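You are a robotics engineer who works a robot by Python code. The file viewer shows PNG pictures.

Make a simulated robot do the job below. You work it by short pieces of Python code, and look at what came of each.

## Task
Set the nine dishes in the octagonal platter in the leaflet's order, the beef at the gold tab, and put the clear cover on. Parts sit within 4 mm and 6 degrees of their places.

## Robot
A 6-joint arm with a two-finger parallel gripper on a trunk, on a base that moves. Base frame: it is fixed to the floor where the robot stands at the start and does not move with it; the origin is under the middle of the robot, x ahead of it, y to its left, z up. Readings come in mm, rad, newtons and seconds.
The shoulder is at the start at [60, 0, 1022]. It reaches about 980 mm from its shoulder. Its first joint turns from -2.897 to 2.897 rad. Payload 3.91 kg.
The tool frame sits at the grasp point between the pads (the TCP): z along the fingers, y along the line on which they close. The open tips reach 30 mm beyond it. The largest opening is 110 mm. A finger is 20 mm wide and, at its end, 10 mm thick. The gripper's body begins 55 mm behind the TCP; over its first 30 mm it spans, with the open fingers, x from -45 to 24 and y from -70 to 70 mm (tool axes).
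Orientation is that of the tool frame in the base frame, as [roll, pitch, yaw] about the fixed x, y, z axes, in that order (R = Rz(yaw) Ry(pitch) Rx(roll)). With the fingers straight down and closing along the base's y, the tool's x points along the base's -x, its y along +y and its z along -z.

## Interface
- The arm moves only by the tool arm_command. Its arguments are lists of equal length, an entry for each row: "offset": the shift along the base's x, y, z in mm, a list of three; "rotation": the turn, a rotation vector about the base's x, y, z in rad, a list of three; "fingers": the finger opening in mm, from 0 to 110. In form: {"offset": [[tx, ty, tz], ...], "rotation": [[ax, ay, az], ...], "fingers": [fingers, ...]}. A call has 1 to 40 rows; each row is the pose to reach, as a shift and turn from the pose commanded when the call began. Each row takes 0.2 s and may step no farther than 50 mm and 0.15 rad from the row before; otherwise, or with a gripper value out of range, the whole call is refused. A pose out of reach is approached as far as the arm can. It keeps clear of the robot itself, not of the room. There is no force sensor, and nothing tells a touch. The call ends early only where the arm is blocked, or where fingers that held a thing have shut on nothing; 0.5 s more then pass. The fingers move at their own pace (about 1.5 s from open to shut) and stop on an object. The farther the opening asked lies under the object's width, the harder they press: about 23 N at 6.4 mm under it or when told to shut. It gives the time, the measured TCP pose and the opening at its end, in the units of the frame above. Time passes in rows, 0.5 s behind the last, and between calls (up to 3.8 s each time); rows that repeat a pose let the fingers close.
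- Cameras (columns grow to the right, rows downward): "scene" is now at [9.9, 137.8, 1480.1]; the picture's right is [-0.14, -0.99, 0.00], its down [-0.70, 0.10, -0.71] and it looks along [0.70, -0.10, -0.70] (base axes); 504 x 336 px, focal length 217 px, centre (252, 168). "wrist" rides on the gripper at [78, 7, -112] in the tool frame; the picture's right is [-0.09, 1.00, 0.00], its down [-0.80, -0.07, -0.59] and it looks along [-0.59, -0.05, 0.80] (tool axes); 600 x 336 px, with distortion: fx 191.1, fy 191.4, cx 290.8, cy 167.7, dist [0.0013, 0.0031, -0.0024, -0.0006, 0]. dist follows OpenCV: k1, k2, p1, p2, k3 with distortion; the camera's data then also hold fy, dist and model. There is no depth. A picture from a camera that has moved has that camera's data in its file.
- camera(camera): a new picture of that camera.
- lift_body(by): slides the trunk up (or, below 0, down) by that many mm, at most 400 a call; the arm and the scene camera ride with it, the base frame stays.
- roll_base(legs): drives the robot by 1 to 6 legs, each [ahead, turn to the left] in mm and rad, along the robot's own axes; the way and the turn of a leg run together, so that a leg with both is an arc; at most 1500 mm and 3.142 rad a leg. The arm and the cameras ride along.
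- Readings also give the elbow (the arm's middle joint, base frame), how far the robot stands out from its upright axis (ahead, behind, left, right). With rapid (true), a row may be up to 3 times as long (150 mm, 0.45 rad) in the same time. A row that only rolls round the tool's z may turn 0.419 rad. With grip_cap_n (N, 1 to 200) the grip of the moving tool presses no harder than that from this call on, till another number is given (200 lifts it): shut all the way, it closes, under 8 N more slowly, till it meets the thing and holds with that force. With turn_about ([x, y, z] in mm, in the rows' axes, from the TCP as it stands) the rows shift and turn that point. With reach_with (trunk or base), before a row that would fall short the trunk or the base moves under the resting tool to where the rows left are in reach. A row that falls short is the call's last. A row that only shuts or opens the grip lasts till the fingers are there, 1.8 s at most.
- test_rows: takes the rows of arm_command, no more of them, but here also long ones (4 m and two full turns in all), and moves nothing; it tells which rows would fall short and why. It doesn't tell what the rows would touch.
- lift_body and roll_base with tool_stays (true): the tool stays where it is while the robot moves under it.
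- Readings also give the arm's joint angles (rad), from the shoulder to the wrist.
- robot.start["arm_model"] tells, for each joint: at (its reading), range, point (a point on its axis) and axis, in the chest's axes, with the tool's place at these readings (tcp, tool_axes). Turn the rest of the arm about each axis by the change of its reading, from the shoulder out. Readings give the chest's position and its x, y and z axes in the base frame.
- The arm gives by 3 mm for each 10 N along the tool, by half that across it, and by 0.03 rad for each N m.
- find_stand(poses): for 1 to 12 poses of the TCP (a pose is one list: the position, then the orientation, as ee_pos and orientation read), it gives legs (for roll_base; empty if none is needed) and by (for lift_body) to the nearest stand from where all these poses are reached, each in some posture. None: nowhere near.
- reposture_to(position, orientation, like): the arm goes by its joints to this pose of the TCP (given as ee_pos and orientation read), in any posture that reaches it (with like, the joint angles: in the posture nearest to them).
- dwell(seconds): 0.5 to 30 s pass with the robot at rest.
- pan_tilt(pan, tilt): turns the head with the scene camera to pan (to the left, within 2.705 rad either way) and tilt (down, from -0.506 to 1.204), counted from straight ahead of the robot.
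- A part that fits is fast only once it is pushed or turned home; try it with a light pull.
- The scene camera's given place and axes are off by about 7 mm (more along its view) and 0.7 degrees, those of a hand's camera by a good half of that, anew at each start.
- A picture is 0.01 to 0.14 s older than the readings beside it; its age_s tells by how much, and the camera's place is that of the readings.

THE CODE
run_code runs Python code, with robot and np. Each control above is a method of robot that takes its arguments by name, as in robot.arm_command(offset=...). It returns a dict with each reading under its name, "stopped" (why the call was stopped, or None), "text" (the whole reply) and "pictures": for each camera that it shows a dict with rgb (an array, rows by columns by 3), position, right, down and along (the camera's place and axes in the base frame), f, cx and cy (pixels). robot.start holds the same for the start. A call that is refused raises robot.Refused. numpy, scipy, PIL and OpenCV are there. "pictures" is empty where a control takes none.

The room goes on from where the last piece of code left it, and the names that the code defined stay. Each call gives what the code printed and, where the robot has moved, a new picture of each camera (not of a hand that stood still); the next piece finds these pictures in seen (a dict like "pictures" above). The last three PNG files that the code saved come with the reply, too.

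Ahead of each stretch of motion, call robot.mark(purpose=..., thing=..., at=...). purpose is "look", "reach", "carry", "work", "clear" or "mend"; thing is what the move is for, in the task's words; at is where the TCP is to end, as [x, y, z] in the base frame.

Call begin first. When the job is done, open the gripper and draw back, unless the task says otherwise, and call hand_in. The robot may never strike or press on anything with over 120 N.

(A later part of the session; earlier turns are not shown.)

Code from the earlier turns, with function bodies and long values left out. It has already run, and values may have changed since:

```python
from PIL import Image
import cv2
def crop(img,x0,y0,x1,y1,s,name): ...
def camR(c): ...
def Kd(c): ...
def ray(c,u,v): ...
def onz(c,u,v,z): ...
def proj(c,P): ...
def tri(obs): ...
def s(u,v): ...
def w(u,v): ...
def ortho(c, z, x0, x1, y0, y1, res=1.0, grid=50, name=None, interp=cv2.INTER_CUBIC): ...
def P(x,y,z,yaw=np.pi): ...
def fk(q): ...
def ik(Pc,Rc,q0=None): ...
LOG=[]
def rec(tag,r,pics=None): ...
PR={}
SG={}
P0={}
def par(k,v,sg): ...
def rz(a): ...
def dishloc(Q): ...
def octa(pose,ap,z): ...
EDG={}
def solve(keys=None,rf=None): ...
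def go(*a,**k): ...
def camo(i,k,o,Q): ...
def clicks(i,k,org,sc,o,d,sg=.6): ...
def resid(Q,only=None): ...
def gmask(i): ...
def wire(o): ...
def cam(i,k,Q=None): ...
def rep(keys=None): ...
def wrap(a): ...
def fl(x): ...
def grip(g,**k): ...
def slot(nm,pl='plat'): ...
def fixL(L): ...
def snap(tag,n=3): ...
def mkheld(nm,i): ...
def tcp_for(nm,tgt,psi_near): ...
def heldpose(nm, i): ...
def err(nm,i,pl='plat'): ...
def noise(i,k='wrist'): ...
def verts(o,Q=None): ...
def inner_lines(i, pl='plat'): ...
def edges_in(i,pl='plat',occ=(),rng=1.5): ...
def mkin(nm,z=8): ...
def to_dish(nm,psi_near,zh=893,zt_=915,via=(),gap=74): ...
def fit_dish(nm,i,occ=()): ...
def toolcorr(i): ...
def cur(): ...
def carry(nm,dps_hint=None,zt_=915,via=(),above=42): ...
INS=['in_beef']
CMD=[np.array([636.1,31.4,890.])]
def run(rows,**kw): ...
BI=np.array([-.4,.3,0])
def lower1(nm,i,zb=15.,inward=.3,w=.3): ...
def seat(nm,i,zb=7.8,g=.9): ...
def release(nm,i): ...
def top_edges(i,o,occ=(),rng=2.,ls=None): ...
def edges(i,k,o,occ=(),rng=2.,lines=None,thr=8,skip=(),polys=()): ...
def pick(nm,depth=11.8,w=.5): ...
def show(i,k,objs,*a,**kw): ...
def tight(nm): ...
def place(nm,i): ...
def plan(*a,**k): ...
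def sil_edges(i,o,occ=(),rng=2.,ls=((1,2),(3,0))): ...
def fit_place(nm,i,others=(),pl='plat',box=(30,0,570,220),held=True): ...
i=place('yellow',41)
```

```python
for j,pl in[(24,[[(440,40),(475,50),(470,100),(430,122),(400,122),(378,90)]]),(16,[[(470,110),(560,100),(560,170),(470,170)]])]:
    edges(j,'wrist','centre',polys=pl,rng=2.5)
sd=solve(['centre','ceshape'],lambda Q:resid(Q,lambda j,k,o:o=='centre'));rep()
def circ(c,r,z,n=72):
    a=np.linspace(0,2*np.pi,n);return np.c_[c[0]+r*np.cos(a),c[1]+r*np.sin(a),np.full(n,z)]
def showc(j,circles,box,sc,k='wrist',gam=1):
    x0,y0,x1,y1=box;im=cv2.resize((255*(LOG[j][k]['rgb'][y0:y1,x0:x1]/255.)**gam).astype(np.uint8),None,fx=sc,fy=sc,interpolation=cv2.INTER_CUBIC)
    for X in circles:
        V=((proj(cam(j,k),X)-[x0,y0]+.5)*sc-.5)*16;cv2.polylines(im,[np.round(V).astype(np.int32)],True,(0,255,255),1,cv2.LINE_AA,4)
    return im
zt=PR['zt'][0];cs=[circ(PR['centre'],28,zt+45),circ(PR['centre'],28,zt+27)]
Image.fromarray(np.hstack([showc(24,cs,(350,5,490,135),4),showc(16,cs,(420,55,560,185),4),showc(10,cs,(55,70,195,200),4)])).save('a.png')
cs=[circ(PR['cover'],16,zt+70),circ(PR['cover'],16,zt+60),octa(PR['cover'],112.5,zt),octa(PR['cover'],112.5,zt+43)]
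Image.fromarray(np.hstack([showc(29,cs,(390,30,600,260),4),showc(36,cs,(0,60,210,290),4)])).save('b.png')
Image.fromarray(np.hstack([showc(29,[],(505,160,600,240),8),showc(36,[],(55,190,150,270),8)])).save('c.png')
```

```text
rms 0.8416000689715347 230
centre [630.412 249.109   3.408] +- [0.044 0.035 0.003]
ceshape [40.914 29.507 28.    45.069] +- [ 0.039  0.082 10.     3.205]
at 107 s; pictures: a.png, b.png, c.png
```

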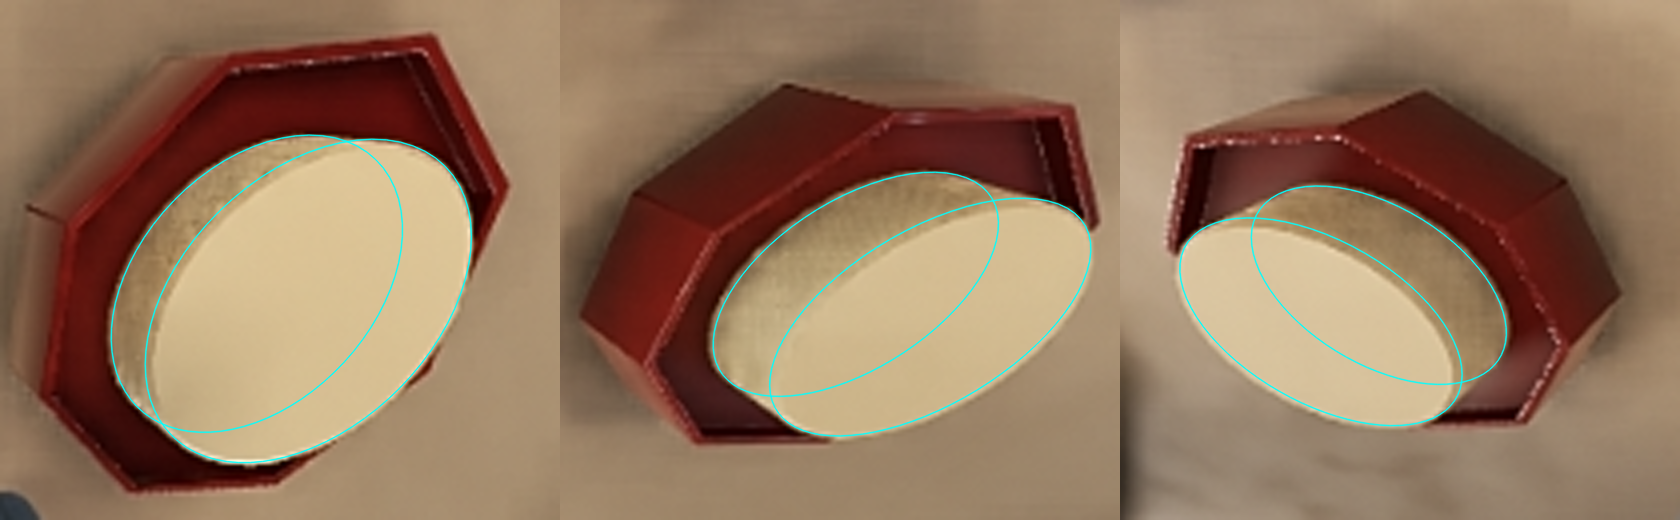

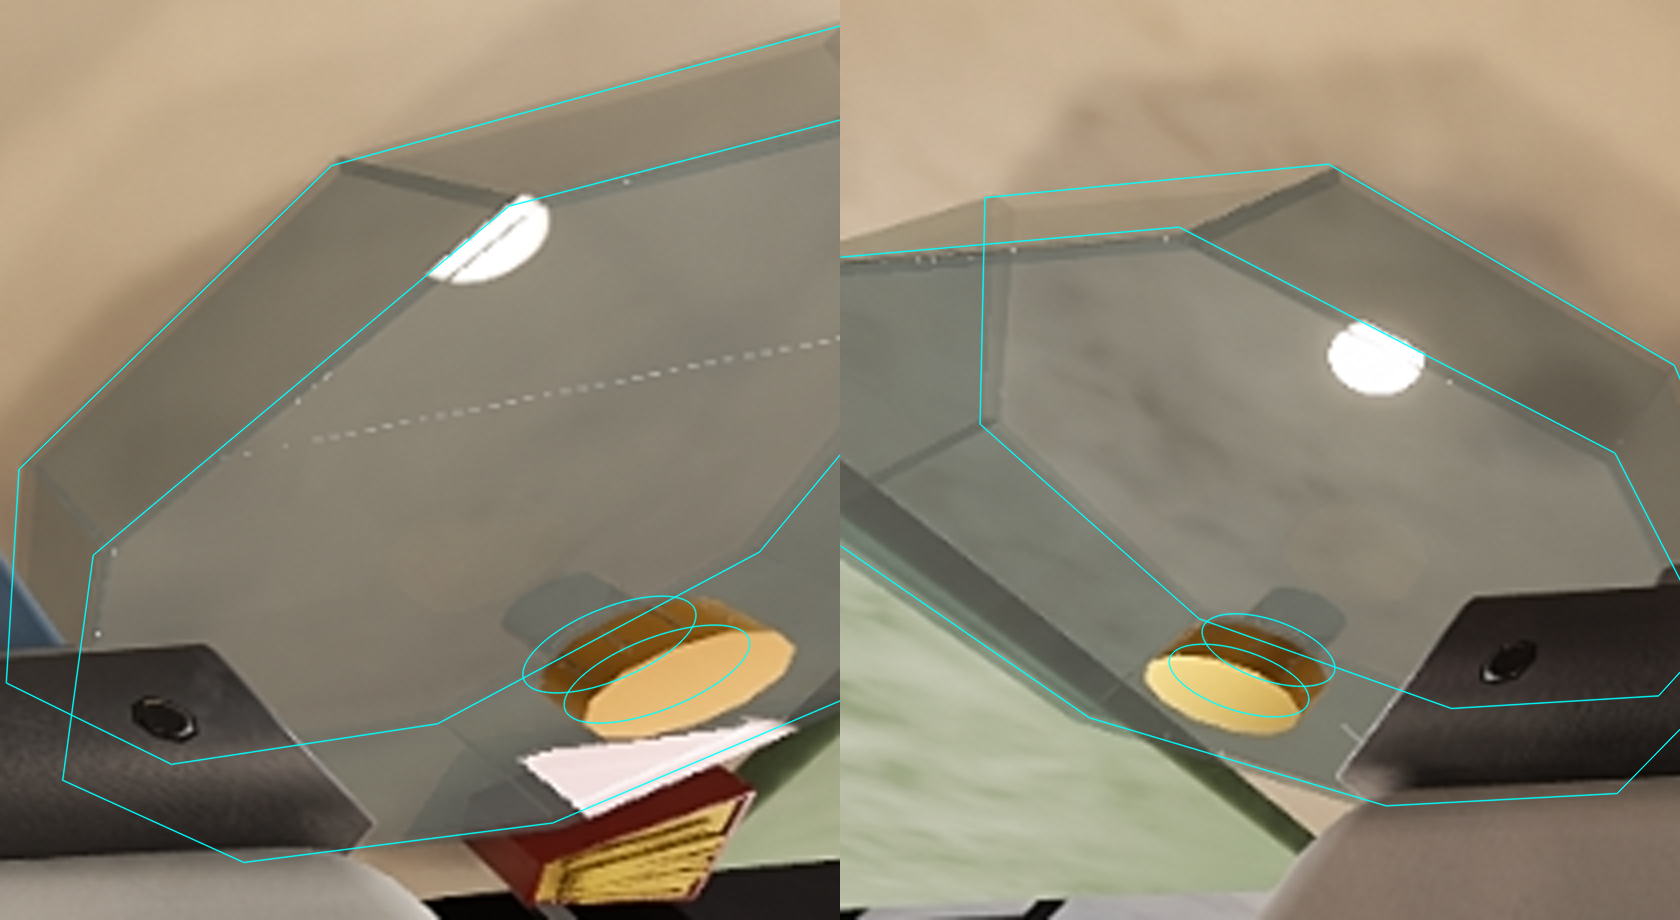

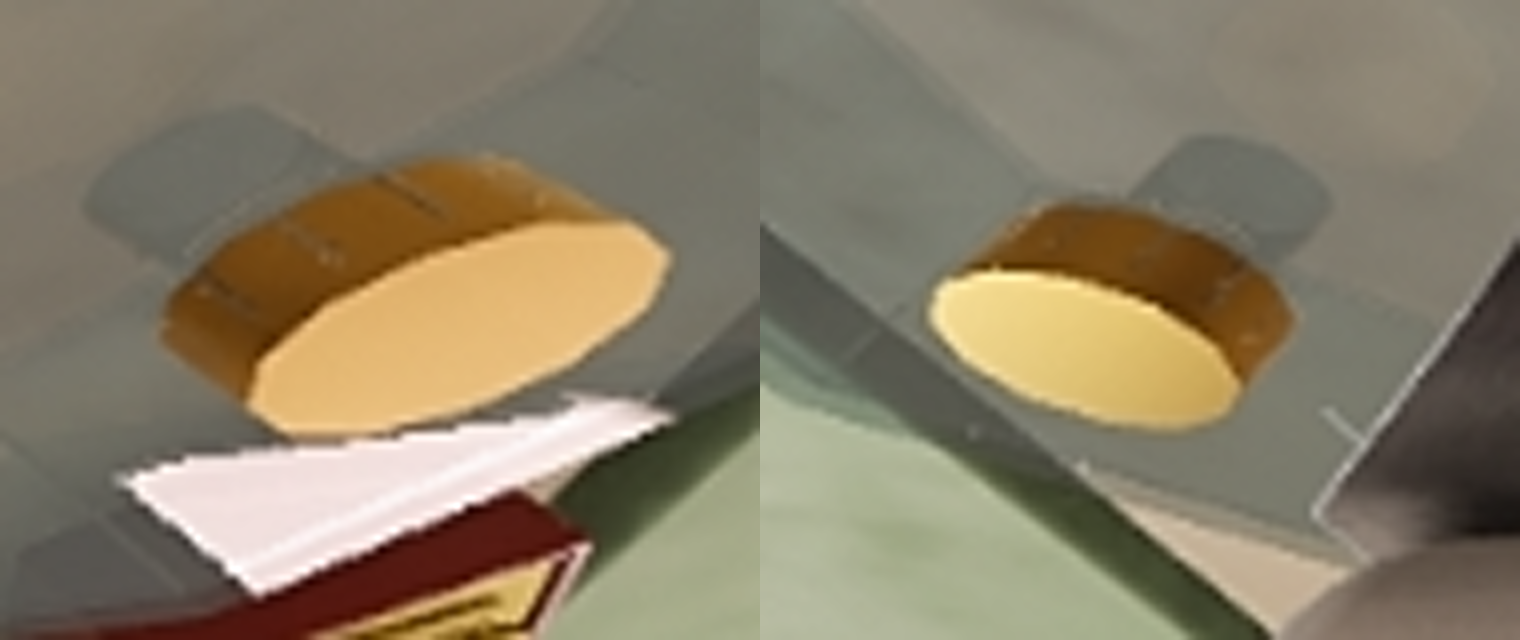

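```python
PR['ceshape'][2:]=[27.6,46]
release('yellow',43)
b=PR['centre'];p_,_,_=cur();ps=b[2]-5*np.pi/4
rows=plan([[p_[0],p_[1],922],[b[0],b[1],922],[b[0],b[1],903]],psi=ps,gap=72,rad=35,rwin=(.12,.97),gwin=(.3,1))
print(robot.test_rows(**rows)['text'])
robot.mark(purpose='reach',thing='centre dish',at=fl([b[0],b[1],862.5]))
run(rows);i=snap('above centre');fit_dish('centre',i)
```

```text
rows 1 stopped None pos [673.5 -66.  856.2] psi -0.4366 tilt [-0.001  0.001  0.   ] gap 65.0 q [-0.171, 0.354, 0.0, 2.375, -0.007, 0.415, 1.014] chest [317.1, -282.5, 1022.6]
  cmd [672.803 -65.858 855.717]
every row is in reach
rows 11 stopped None pos [627.5 248.7 901.8] psi -0.5196 tilt [-0.001 -0.004  0.   ] gap 72.0 q [-0.703, 0.625, 0.0, 1.669, -0.005, 0.85, 1.625] chest [317.1, -282.5, 1022.6]
  cmd [629.716 249.251 902.517]
snap 44 above centre
 tool [627.371 246.566 903.789] read [627.5 248.7 901.8]
before [630.412 249.109   3.408]
rms 1.0015970067099123 329
rms 1.0025864078829194 326
rms 0.9805973203574979 323
after [630.417 249.105   3.408] [0.041 0.034 0.002] n [-1.267  1.507  0.971  0.001  0.001  0.   ]
at 111 s; pictures: scene, wrist, a.png
```

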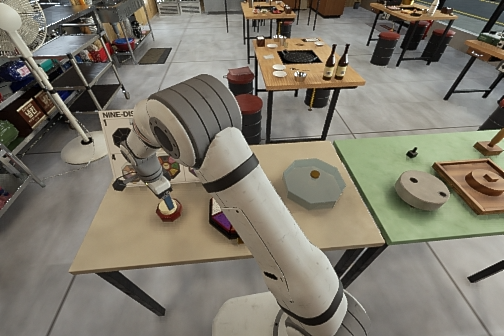

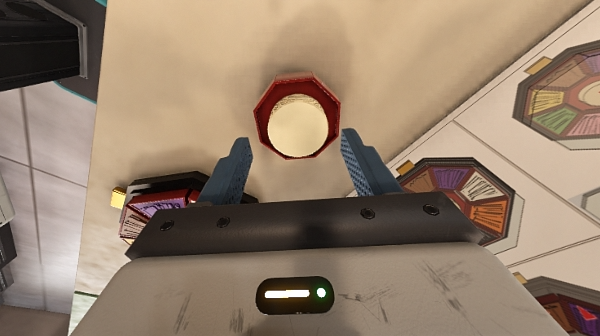

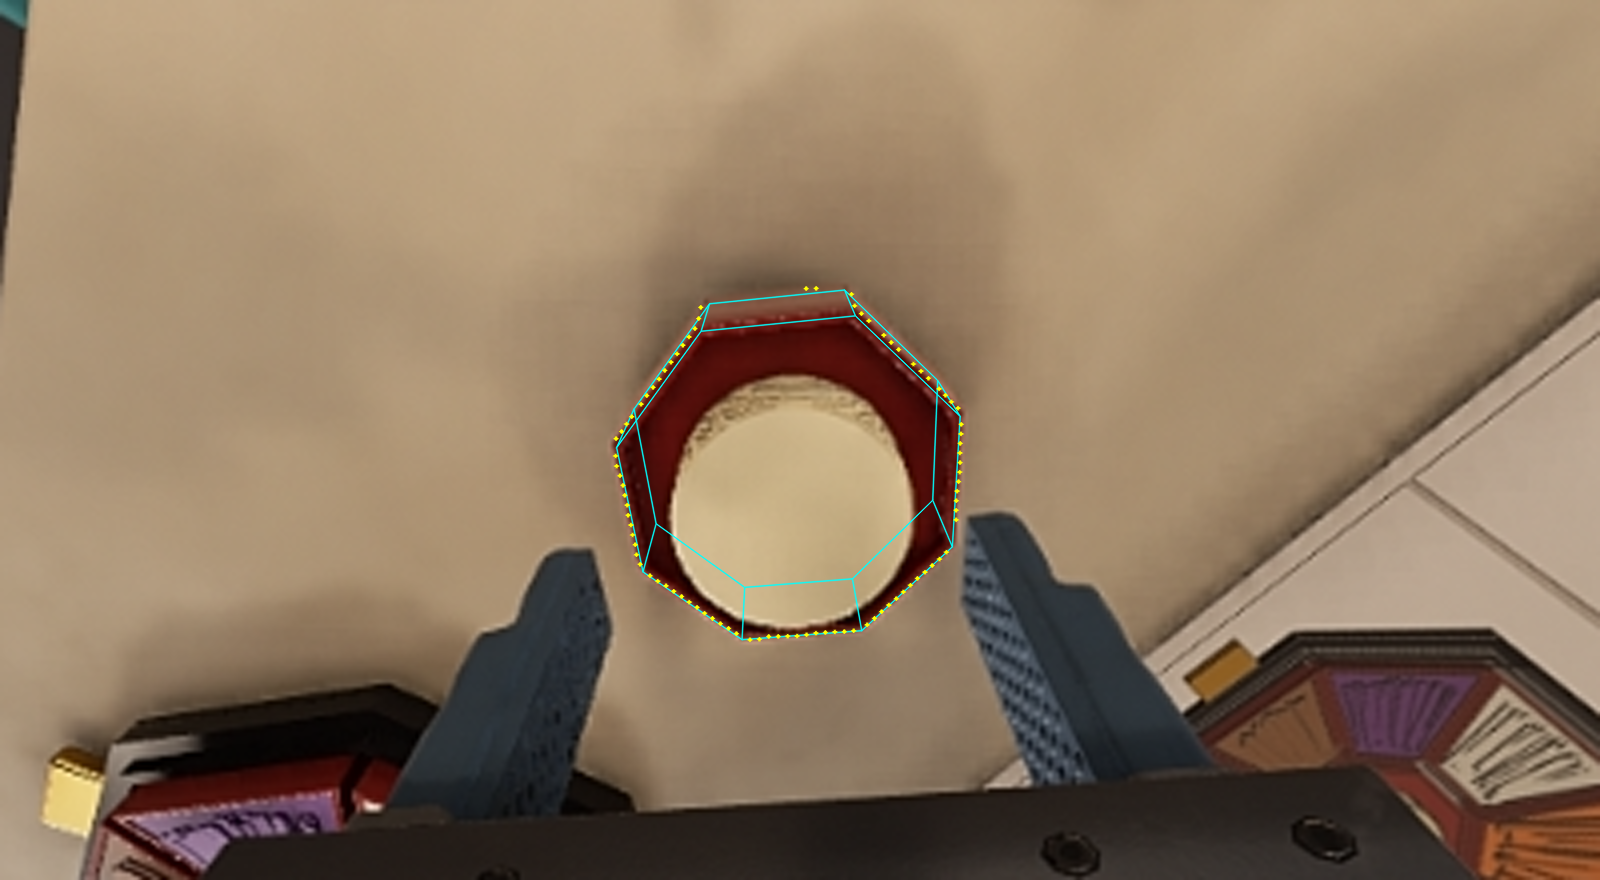

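```python
b=PR['centre'];p_,_,ps=cur();print(p_-CMD[0])
T=np.array([b[0],b[1],862.8])-.5*(CMD[0]+[-1.3,0,.8]-p_)
go([T+[0,0,20],T],psi=b[2]-5*np.pi/4,step=16,rwin=(0,.5),rad=12)
r=grip(48);i=snap('centre gripped')
par('held_centre',[0,0,-33,wrap(b[2]-cur()[2]),0,0],[2.5,.5,1.2,.02,.006,.012])
def held_top(nm,i,rng):
    o=f'held_{nm}@{i}';return top_edges(i,o,rng=rng)
for rg in(4,2,1.5):
    held_top('centre',i,rg);solve(['held_centre'],lambda Q:resid(Q,lambda j,k,o:j==i))
print(PR['held_centre']);show(i,'wrist',[f'held_centre@{i}'],(200,50,400,210),6,'a.png')
```

```text
[-3.71  -1.052  2.133]
rows 5 stopped None pos [632.  248.7 861.6] psi -0.5196 tilt [ 0.    -0.005  0.   ] gap 72.1 q [-0.698, 0.695, 0.0, 1.672, -0.005, 0.775, 1.62] chest [317.0, -282.9, 1022.7]
  cmd [632.922 249.631 861.334]
rows 1 stopped None pos [631.3 249.2 861.4] psi -0.5196 tilt [ 0.001 -0.003  0.   ] gap 55.1 q [-0.7, 0.693, 0.0, 1.676, -0.003, 0.773, 1.62] chest [317.0, -282.7, 1022.6]
  cmd [632.922 249.631 861.334]
snap 45 centre gripped
 tool [631.765 249.149 863.028] read [631.3 249.2 861.4]
rms 1.6423376475678637 76
rms 0.9467372557849624 74
rms 0.6824726491475935 75
[ -0.204   0.078 -32.814  -2.356   0.003   0.004]
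at 113 s; pictures: scene, wrist, a.png
```

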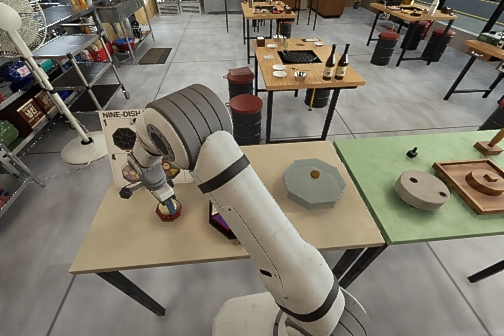

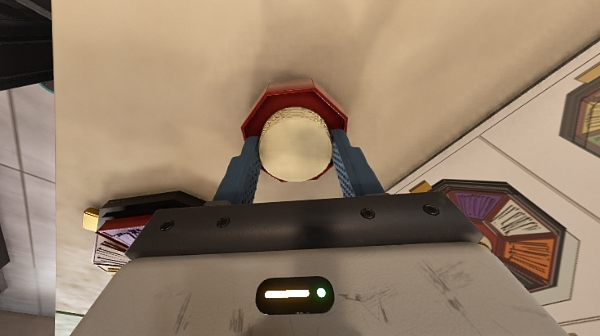

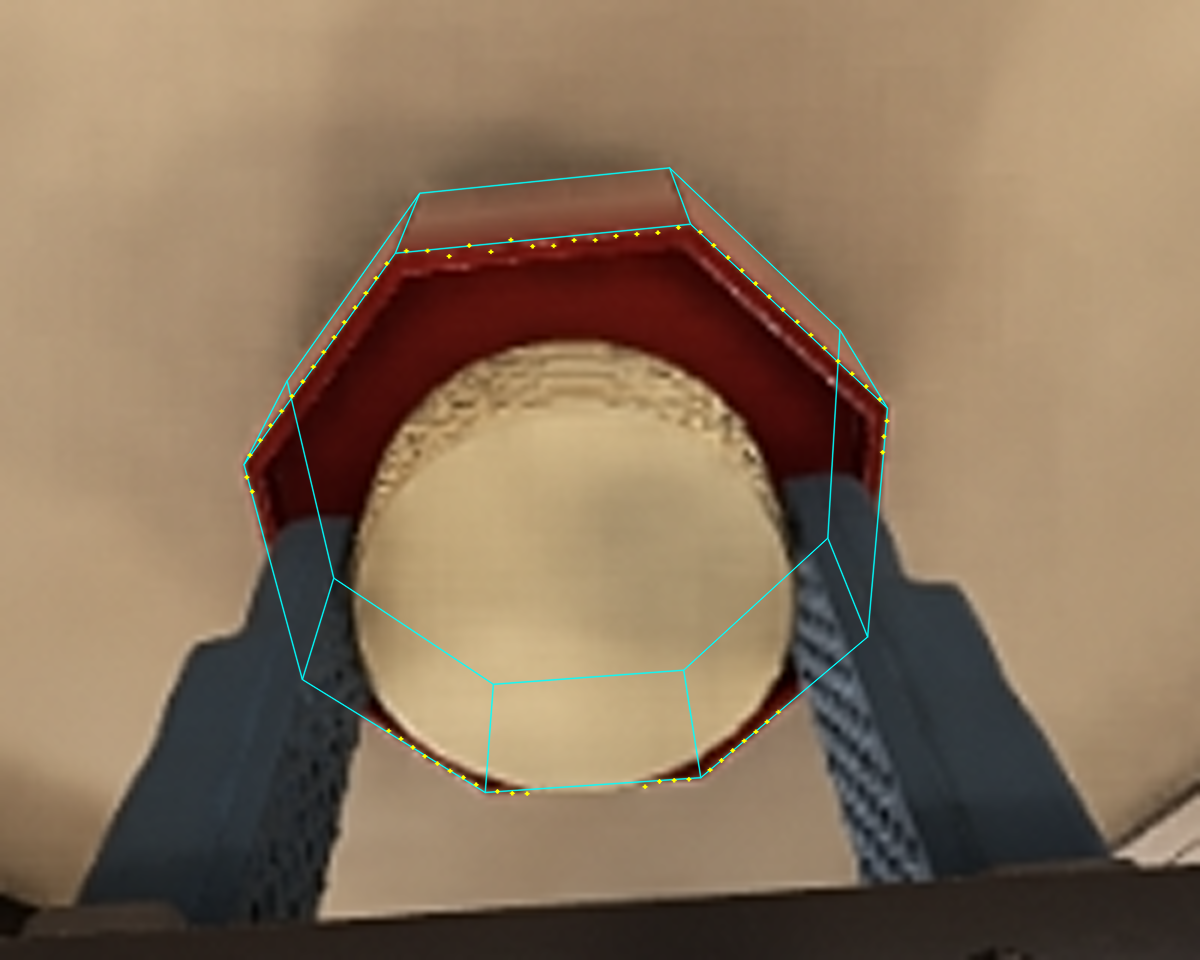

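```python
_slot=slot
def slot(nm,pl='plat'): return PR[pl].copy() if nm in('centre','cover') else _slot(nm,pl)
EDG.pop((45,'wrist','held_centre@45'));P0['held_centre']=PR['held_centre'].copy();SG['held_centre'][:]=[1,.3,.5,.01,.004,.015]
i=carry('centre',zt_=932,above=47)
def fit_c(i,held=True):
    h=f'held_centre@{i}';SG[f'n_wrist{i}']=np.array([2,2,1,.002,.002,.004])
    for it in range(3):
        edges(i,'wrist','plat',occ=[h]+INS,rng=[3.5,1.5,1.5][it])
        if held: edges(i,'wrist',h,rng=[2,1.5,1.5][it])
        for o in INS: sil_edges(i,o,occ=[h],rng=[3.5,2,1.5][it],ls=((1,2),))
        solve([f'n_wrist{i}','held_centre'],lambda Q:np.r_[resid(Q,lambda j,k,o:(j==i and o[:3]!='in_') or o.startswith('held_centre')),.5*resid(Q,lambda j,k,o:j==i)])
    print('n',PR[f'n_wrist{i}'],'held',PR['held_centre'])
    show(i,'wrist',[h,'plat']+INS,(110,0,470,220),4,'a.png',.6);return err('centre',i)
fit_c(i)
```

```text
every row is in reach
rows 11 stopped None pos [702.    0.2 908.7] psi -0.4406 tilt [ 0.001 -0.002  0.   ] gap 55.0 q [-0.267, 0.335, 0.0, 2.164, -0.002, 0.639, 1.11] chest [317.2, -282.4, 1022.6]
  cmd [703.356   1.496 907.953]
snap 46 centre over pocket
 tool [701.634   1.577 907.78 ] read [702.    0.2 908.7]
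rms 0.7908357857832506 258
rms 0.6827419519200303 253
rms 0.693267022489294 252
n [-0.548 -0.086  0.719 -0.    -0.001  0.001] held [ -0.001   0.04  -32.797  -2.355   0.004   0.022]
err radial 0.82 tang -1.31 yaw -0.0065 bottom above table 46.42
at 116 s; pictures: scene, wrist, a.png
```

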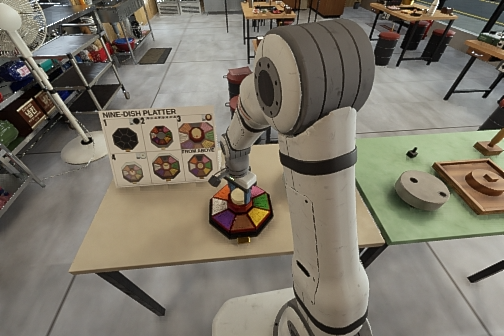

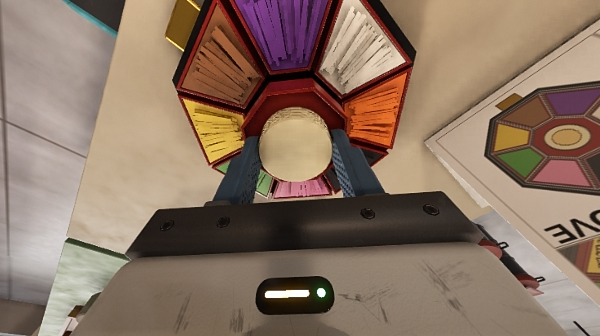

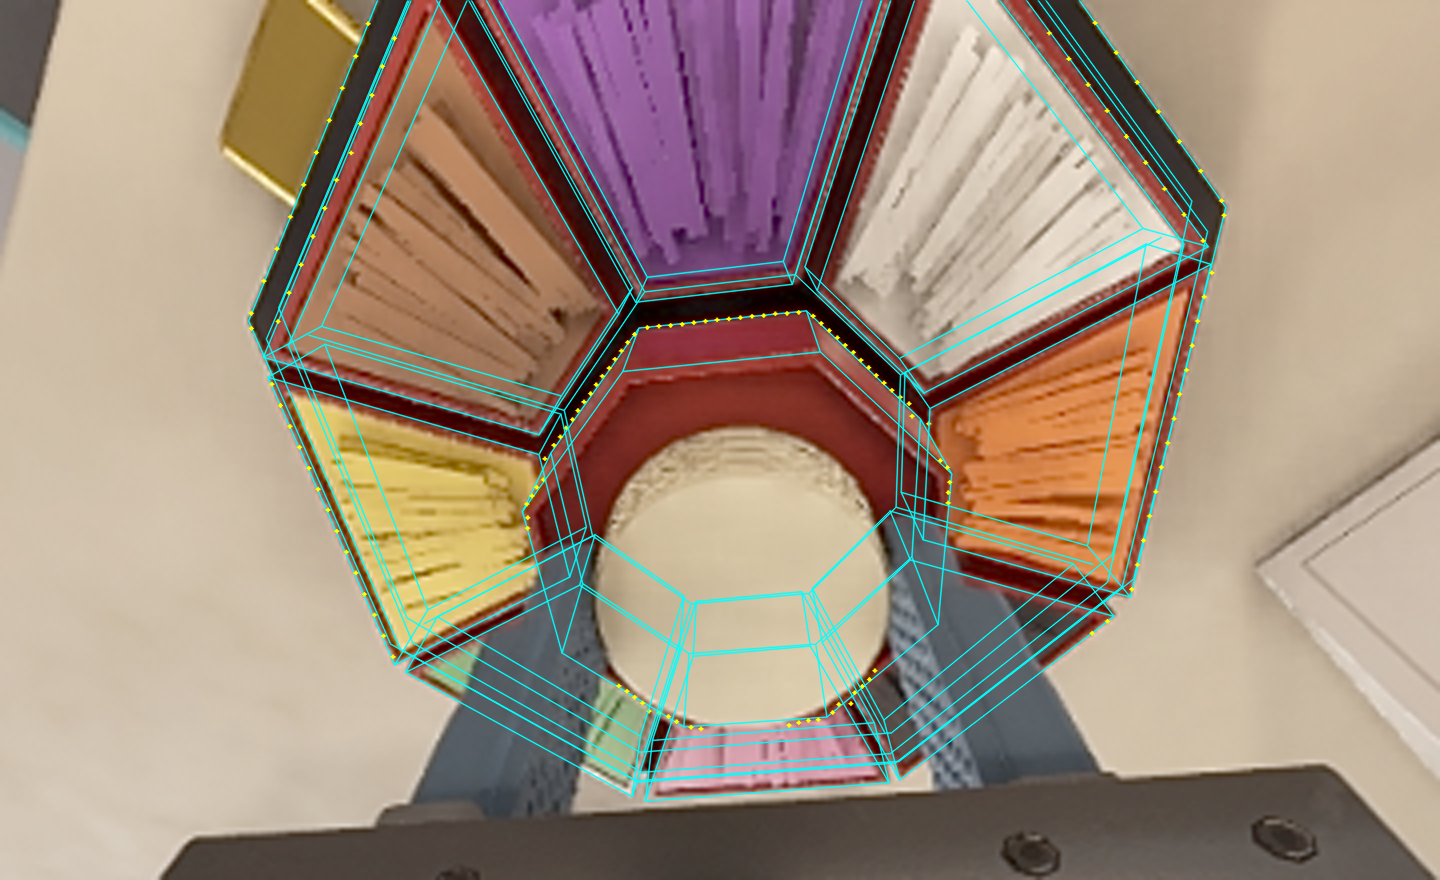

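```python
_fit_place=fit_place
def fit_place(nm,i,others=(),held=True,**k):
    return fit_c(i,held) if nm=='centre' else _fit_place(nm,i,others,held=held,**k)
BI[:]=[-1.8,0,0]
i=lower1('centre',46,zb=16,inward=0);d,da,t=err('centre',i)
if np.linalg.norm(d)<3.5 and heldpose('centre',i)[2]-PR['zt'][0]<19: i=seat('centre',i,zb=7.8)
```

```text
err radial 0.82 tang -1.31 yaw -0.0065 bottom above table 46.42
true-cmd [-2.166  0.038  0.597]
rows 5 stopped None pos [704.6  -0.7 877.2] psi -0.4336 tilt [-0.001  0.005  0.   ] gap 55.0 q [-0.262, 0.403, 0.0, 2.175, 0.005, 0.571, 1.089] chest [317.2, -282.4, 1022.6]
  cmd [704.469   0.564 877.532]
snap 47 centre over dividers
 tool [703.48   -0.182 877.352] read [704.6  -0.7 877.2]
rms 0.8020260616267083 166
rms 0.7928014309112502 172
rms 0.7701061138138915 169
n [-1.086  0.542  0.601 -0.001 -0.001  0.001] held [ -0.031   0.044 -32.819  -2.355   0.004   0.022]
err radial 0.56 tang 0.32 yaw 0.0030 bottom above table 15.88
true-cmd [-1.984 -0.273  0.501]
err radial 0.56 tang 0.32 yaw 0.0030 bottom above table 15.88
err radial 0.56 tang 0.32 yaw 0.0030 bottom above table 15.88
rows 3 stopped None pos [702.3  -0.1 870.8] psi -0.4336 tilt [-0.002  0.003  0.   ] gap 55.3 q [-0.262, 0.421, 0.0, 2.176, 0.005, 0.55, 1.089] chest [317.0, -282.6, 1022.7]
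  cmd [704.84    1.007 869.448]
snap 48 centre seated
 tool [703.99   -0.177 869.051] read [702.3  -0.1 870.8]
rms 1.1406111198786593 152
rms 0.8512237811434118 170
rms 0.8053975191972572 165
n [-1.194  1.075  1.555 -0.001 -0.001  0.   ] held [ -0.031   0.044 -32.819  -2.355   0.004   0.022]
err radial -0.12 tang 0.02 yaw 0.0028 bottom above table 8.56
true-cmd [-1.916 -0.165  1.258]
at 118 s; pictures: scene, wrist, a.png
```

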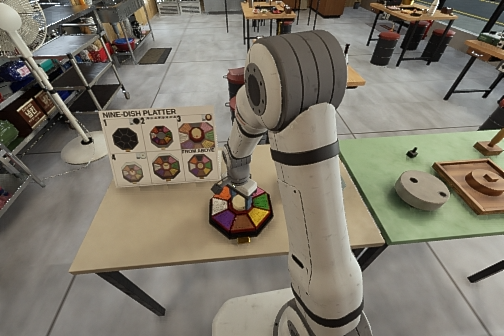

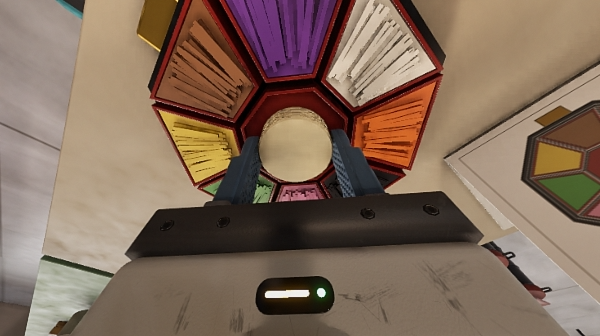

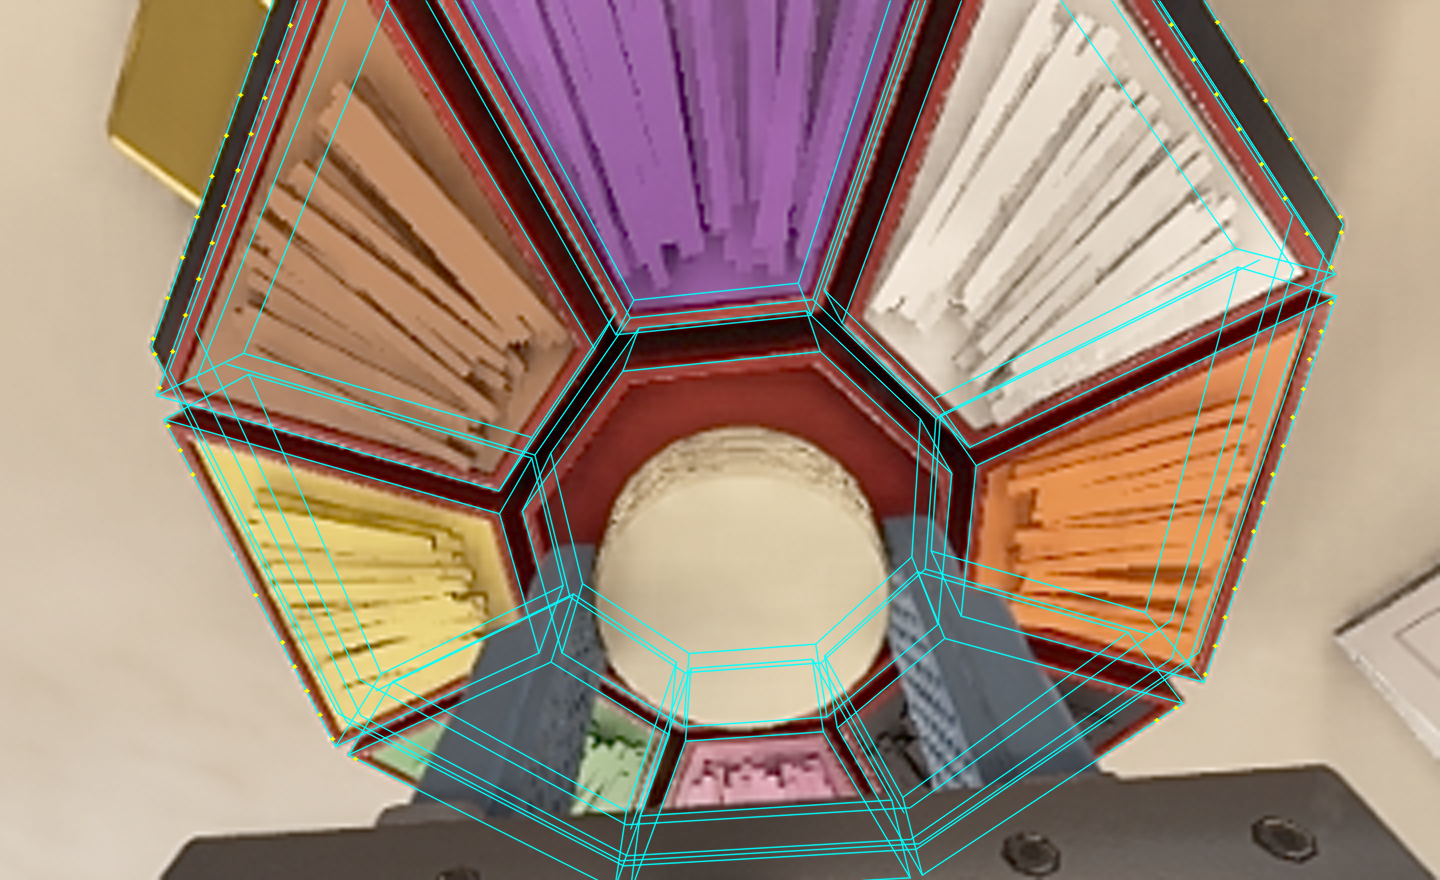

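```python
h=heldpose('centre',48);par('centre_in',[h[0],h[1],h[3],8.5],[2,2,.05,3])
p_,_,_=cur();robot.mark(purpose='clear',thing='centre dish',at=fl([p_[0],p_[1],940]));grip(65);i=snap('centre released',2)
b=PR['cover'];p_,_,_=cur();ps=b[2]-5*np.pi/4
rows=plan([[p_[0],p_[1],945],[b[0],b[1],945],[b[0],b[1],930]],psi=ps,gap=56,rad=35,rwin=(.12,.97),gwin=(.3,1))
print(robot.test_rows(**rows)['text'])
robot.mark(purpose='reach',thing='clear cover',at=fl([b[0],b[1],886]))
run(rows);i=snap('above cover')
cs=[circ(PR['cover'],17.5,zt+76),circ(PR['cover'],17.5,zt+65),octa(PR['cover'],112.5,zt),octa(PR['cover'],112.5,zt+46)]
Image.fromarray(showc(i,cs,(130,0,460,210),5)).save('a.png')
crop(LOG[i]['wrist']['rgb'],130,0,460,210,5,'b.png')
crop(LOG[i]['scene']['rgb'],195,165,295,255,10,'c.png');print(PR['cover'],PR['cshape'])
```

```text
rows 1 stopped None pos [702.2  -0.1 870.6] psi -0.4336 tilt [ 0.002  0.002 -0.   ] gap 65.1 q [-0.262, 0.419, 0.0, 2.176, 0.003, 0.546, 1.091] chest [317.0, -282.7, 1022.7]
  cmd [704.84    1.007 869.448]
snap 49 centre released
 tool [704.006  -0.305 868.92 ] read [702.2  -0.1 870.6]
every row is in reach
rows 11 stopped None pos [ 876.8 -245.4  931. ] psi -0.4336 tilt [-0.006  0.003  0.   ] gap 56.2 q [0.372, 0.459, 0.0, 1.871, -0.005, 0.813, 0.464] chest [317.2, -282.6, 1022.6]
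  cmd [ 878.061 -244.673  930.528]
snap 50 above cover
 tool [ 877.206 -245.147  931.232] read [ 876.8 -245.4  931. ]
[ 877.227 -245.984    3.502] [112.279  45.658  73.079  15.   ]
at 122 s; pictures: scene, wrist, a.png, b.png, c.png
```

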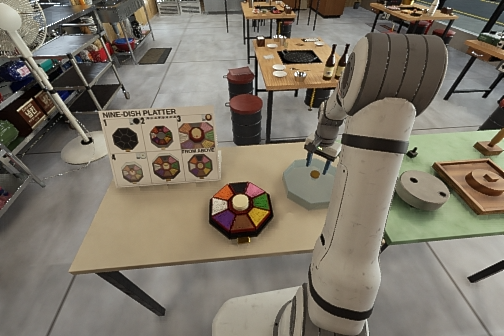

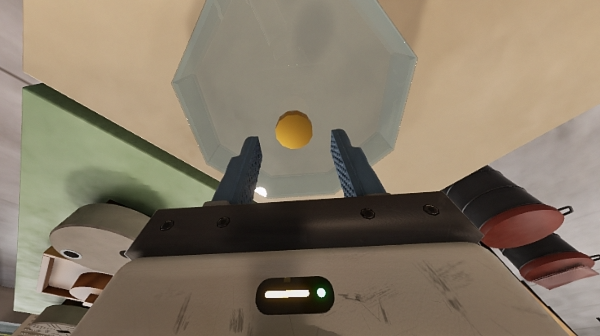

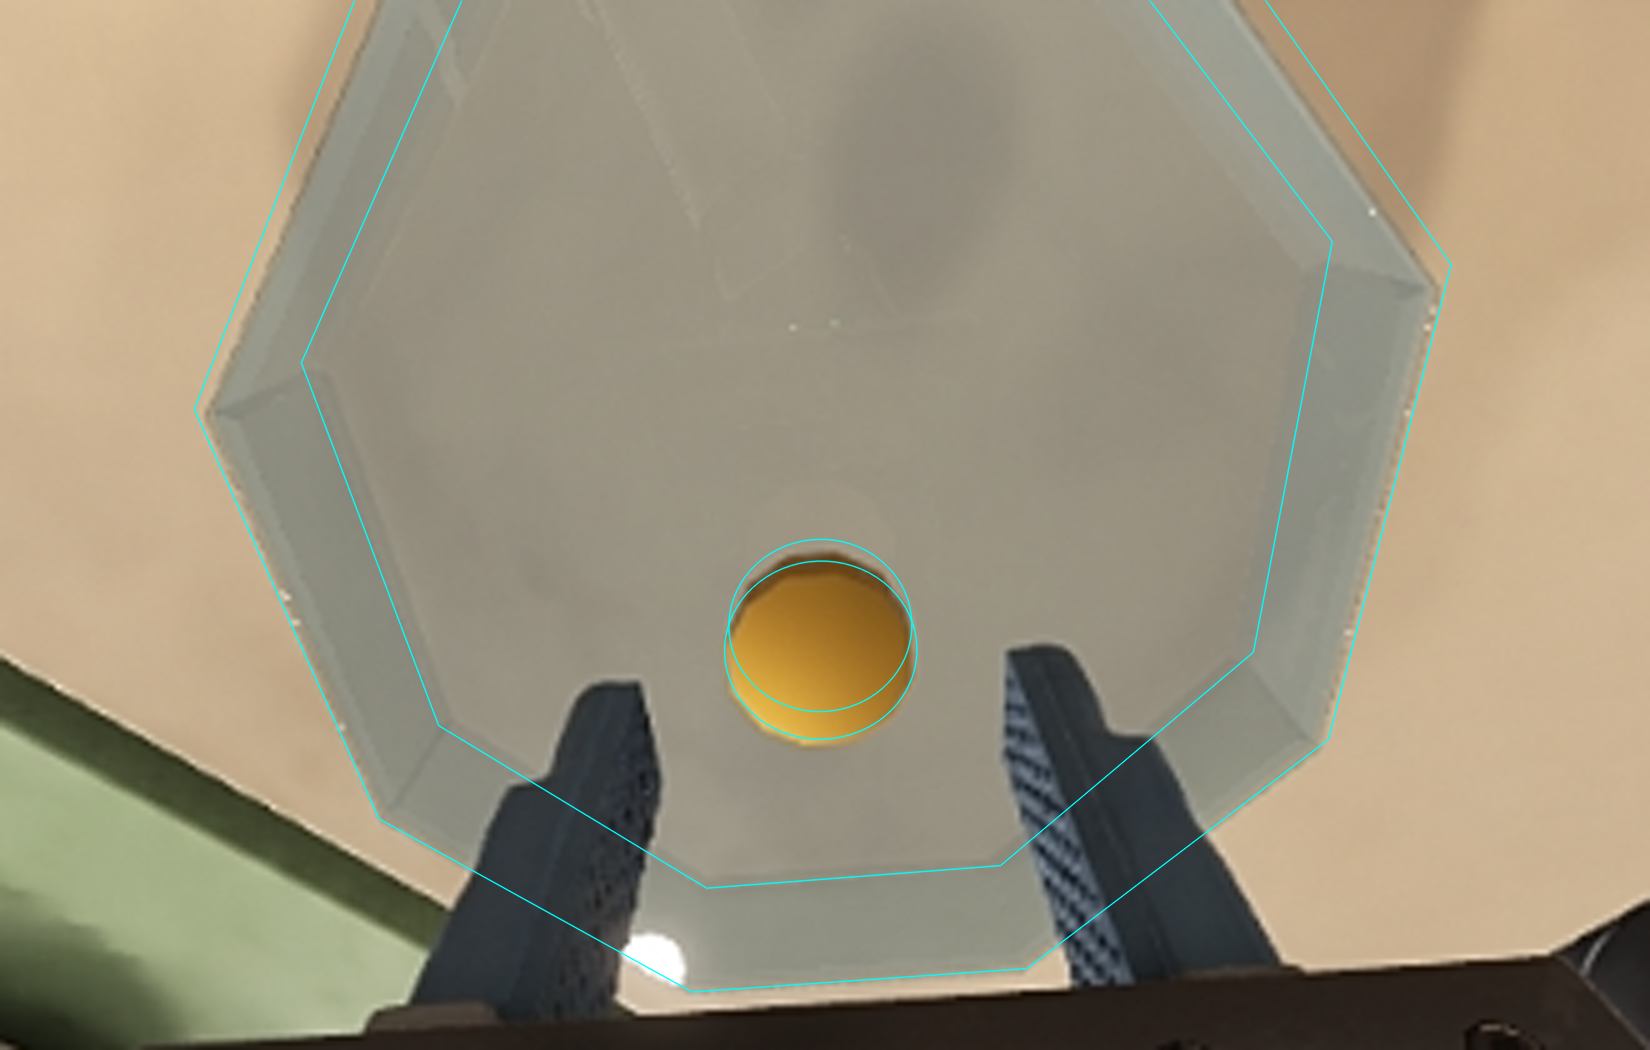

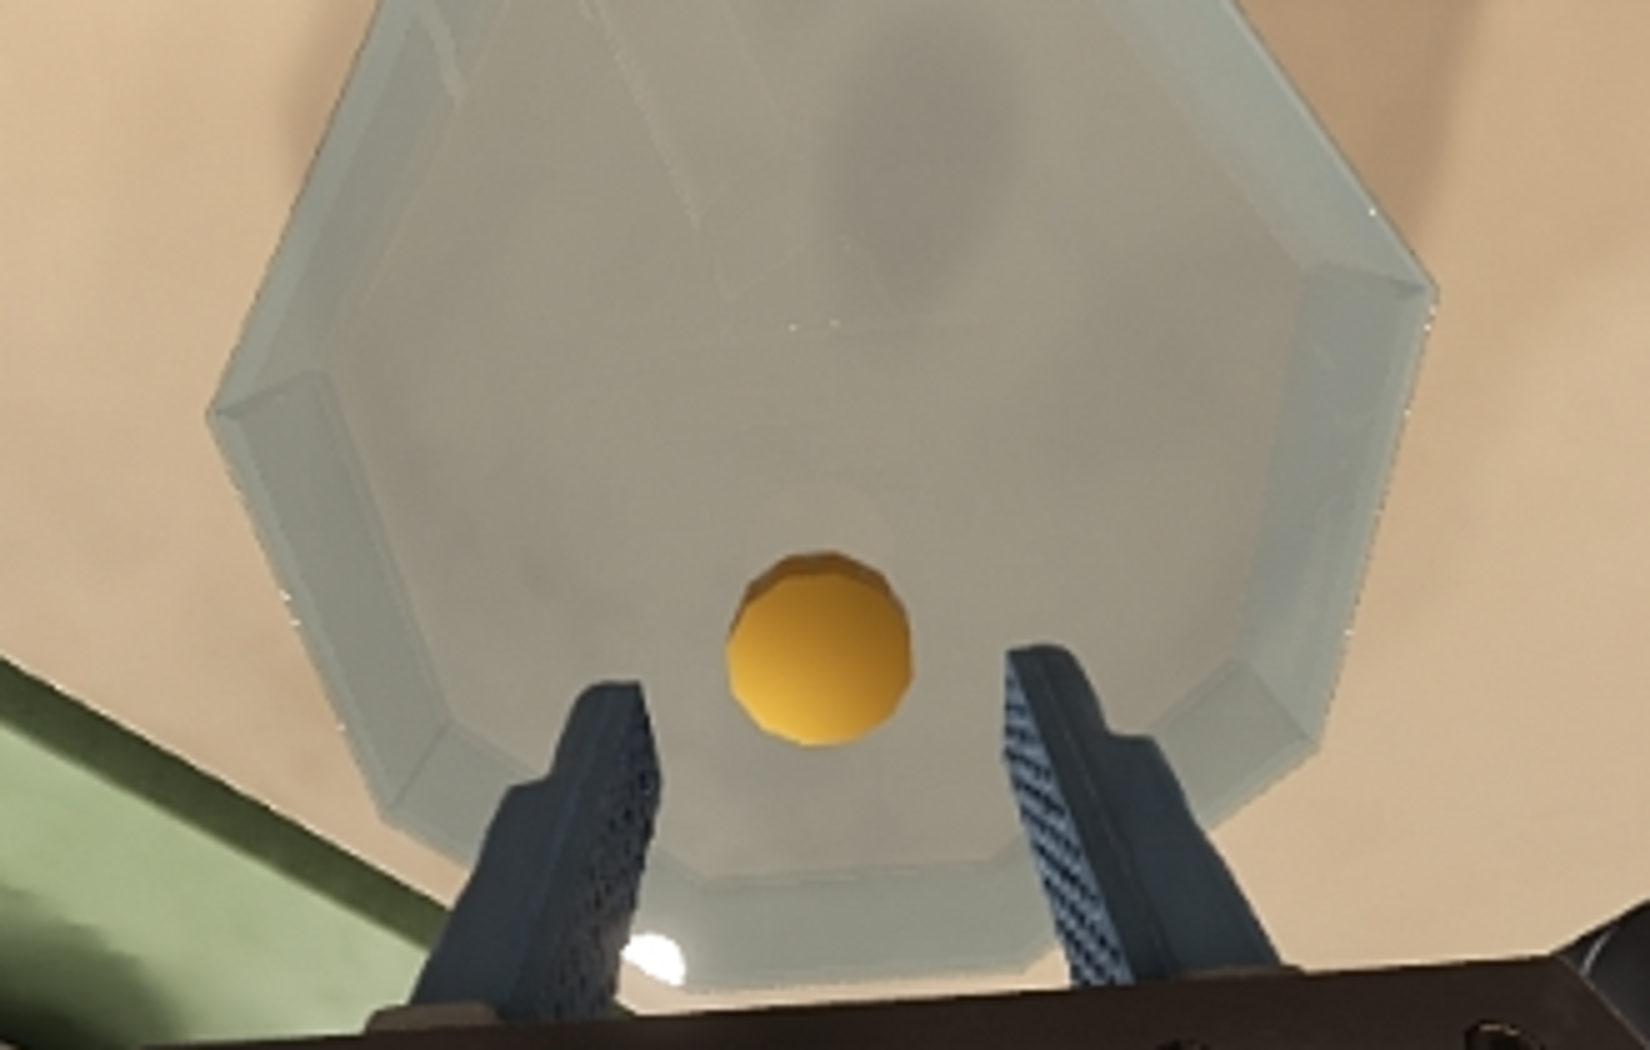

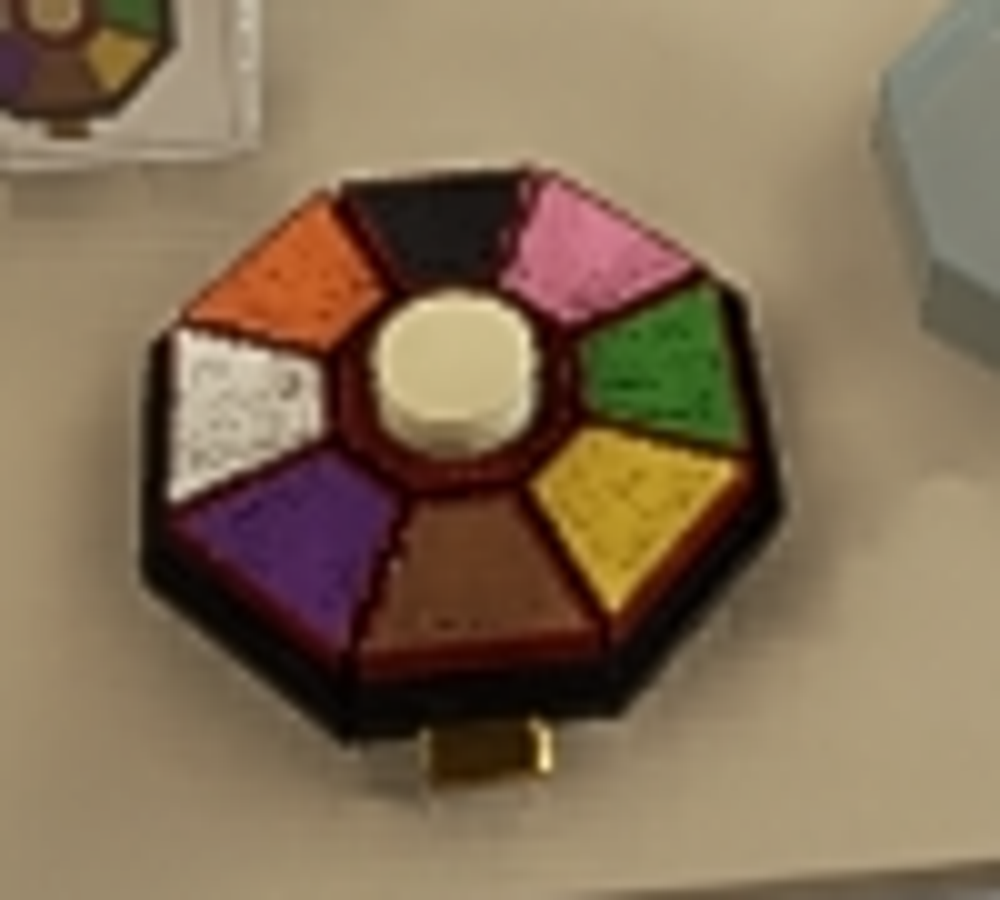

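```python
i=50
for rg in(4,2,1.5):
    edges(50,'wrist','cover',rng=rg,thr=6);edges(2,'wrist','cover',rng=rg,thr=6);edges(36,'wrist','cover',rng=rg,thr=6,polys=[[(0,0),(125,0),(125,125),(0,135)]]);edges(29,'wrist','cover',rng=rg,thr=6,polys=[[(480,215),(600,215),(600,336),(480,336)]])
    sd=solve(['cover','cshape','n_wrist50','n_wrist29'],lambda Q:resid(Q,lambda j,k,o:o=='cover' or j==29))
rep();print(PR['n_wrist50'])
c=cam(50,'wrist');im=ortho(c,zt+76,PR['cover'][0]-25,PR['cover'][0]+25,PR['cover'][1]-25,PR['cover'][1]+25,.0625,grid=0,name='b.png').astype(float)
m=((im[...,0]-im[...,2])>85).astype(np.uint8);ct=max(cv2.findContours(m,cv2.RETR_EXTERNAL,cv2.CHAIN_APPROX_NONE)[0],key=len)[:,0]
X=np.c_[PR['cover'][0]+25-ct[:,1]*.0625,PR['cover'][1]+25-ct[:,0]*.0625];cc=X.mean(0);an=np.arctan2(*(X-cc).T[::-1]);rr=np.linalg.norm(X-cc,axis=1);print(cc,rr.mean())
for n in(8,10,12,14,16):
    A_=np.array([np.ones_like(an)]+[f(k*an) for k in(1,2,3,n) for f in(np.cos,np.sin)]).T;co=np.linalg.lstsq(A_,rr,rcond=None)[0];print(n,np.hypot(*co[-2:]),'vertex at',np.arctan2(co[-1],co[-2])/n)
show(50,'wrist',['cover'],(130,0,460,210),5,'a.png')
for u,v in[(327,372),(447,720),(1237,658),(1305,268),(708,878),(995,857)]:
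    q=onz(c,130+u/5-.5,v/5-.5,zt);print(np.linalg.norm(q[:2]-PR['cover'][:2])*np.cos(np.pi/8))
```

```text
rms 0.9246334704581736 400
rms 0.7198684266846261 406
rms 0.6790865636059094 403
cover [ 877.726 -246.18     3.492] +- [0.123 0.123 0.002]
cshape [112.679  45.221  72.568  15.   ] +- [ 0.098  0.116  3.19  20.   ]
[-2.069  1.711  1.149 -0.     0.002  0.001]
[ 876.268 -245.367] 17.026729934391447
8 0.031899685465514326 vertex at -0.0640891593749645
10 0.006514221245313906 vertex at -0.12084259457231186
12 0.20014473959447343 vertex at -0.17057981258798605
14 0.058779338228173425 vertex at -0.2221154941942442
16 0.009049347766022068 vertex at 0.13210752085319932
108.61797565755548
108.44883412923845
109.19966253784855
109.02155554925808
106.16445590784728
106.66587827001871
at 122 s; pictures: b.png, a.png
```

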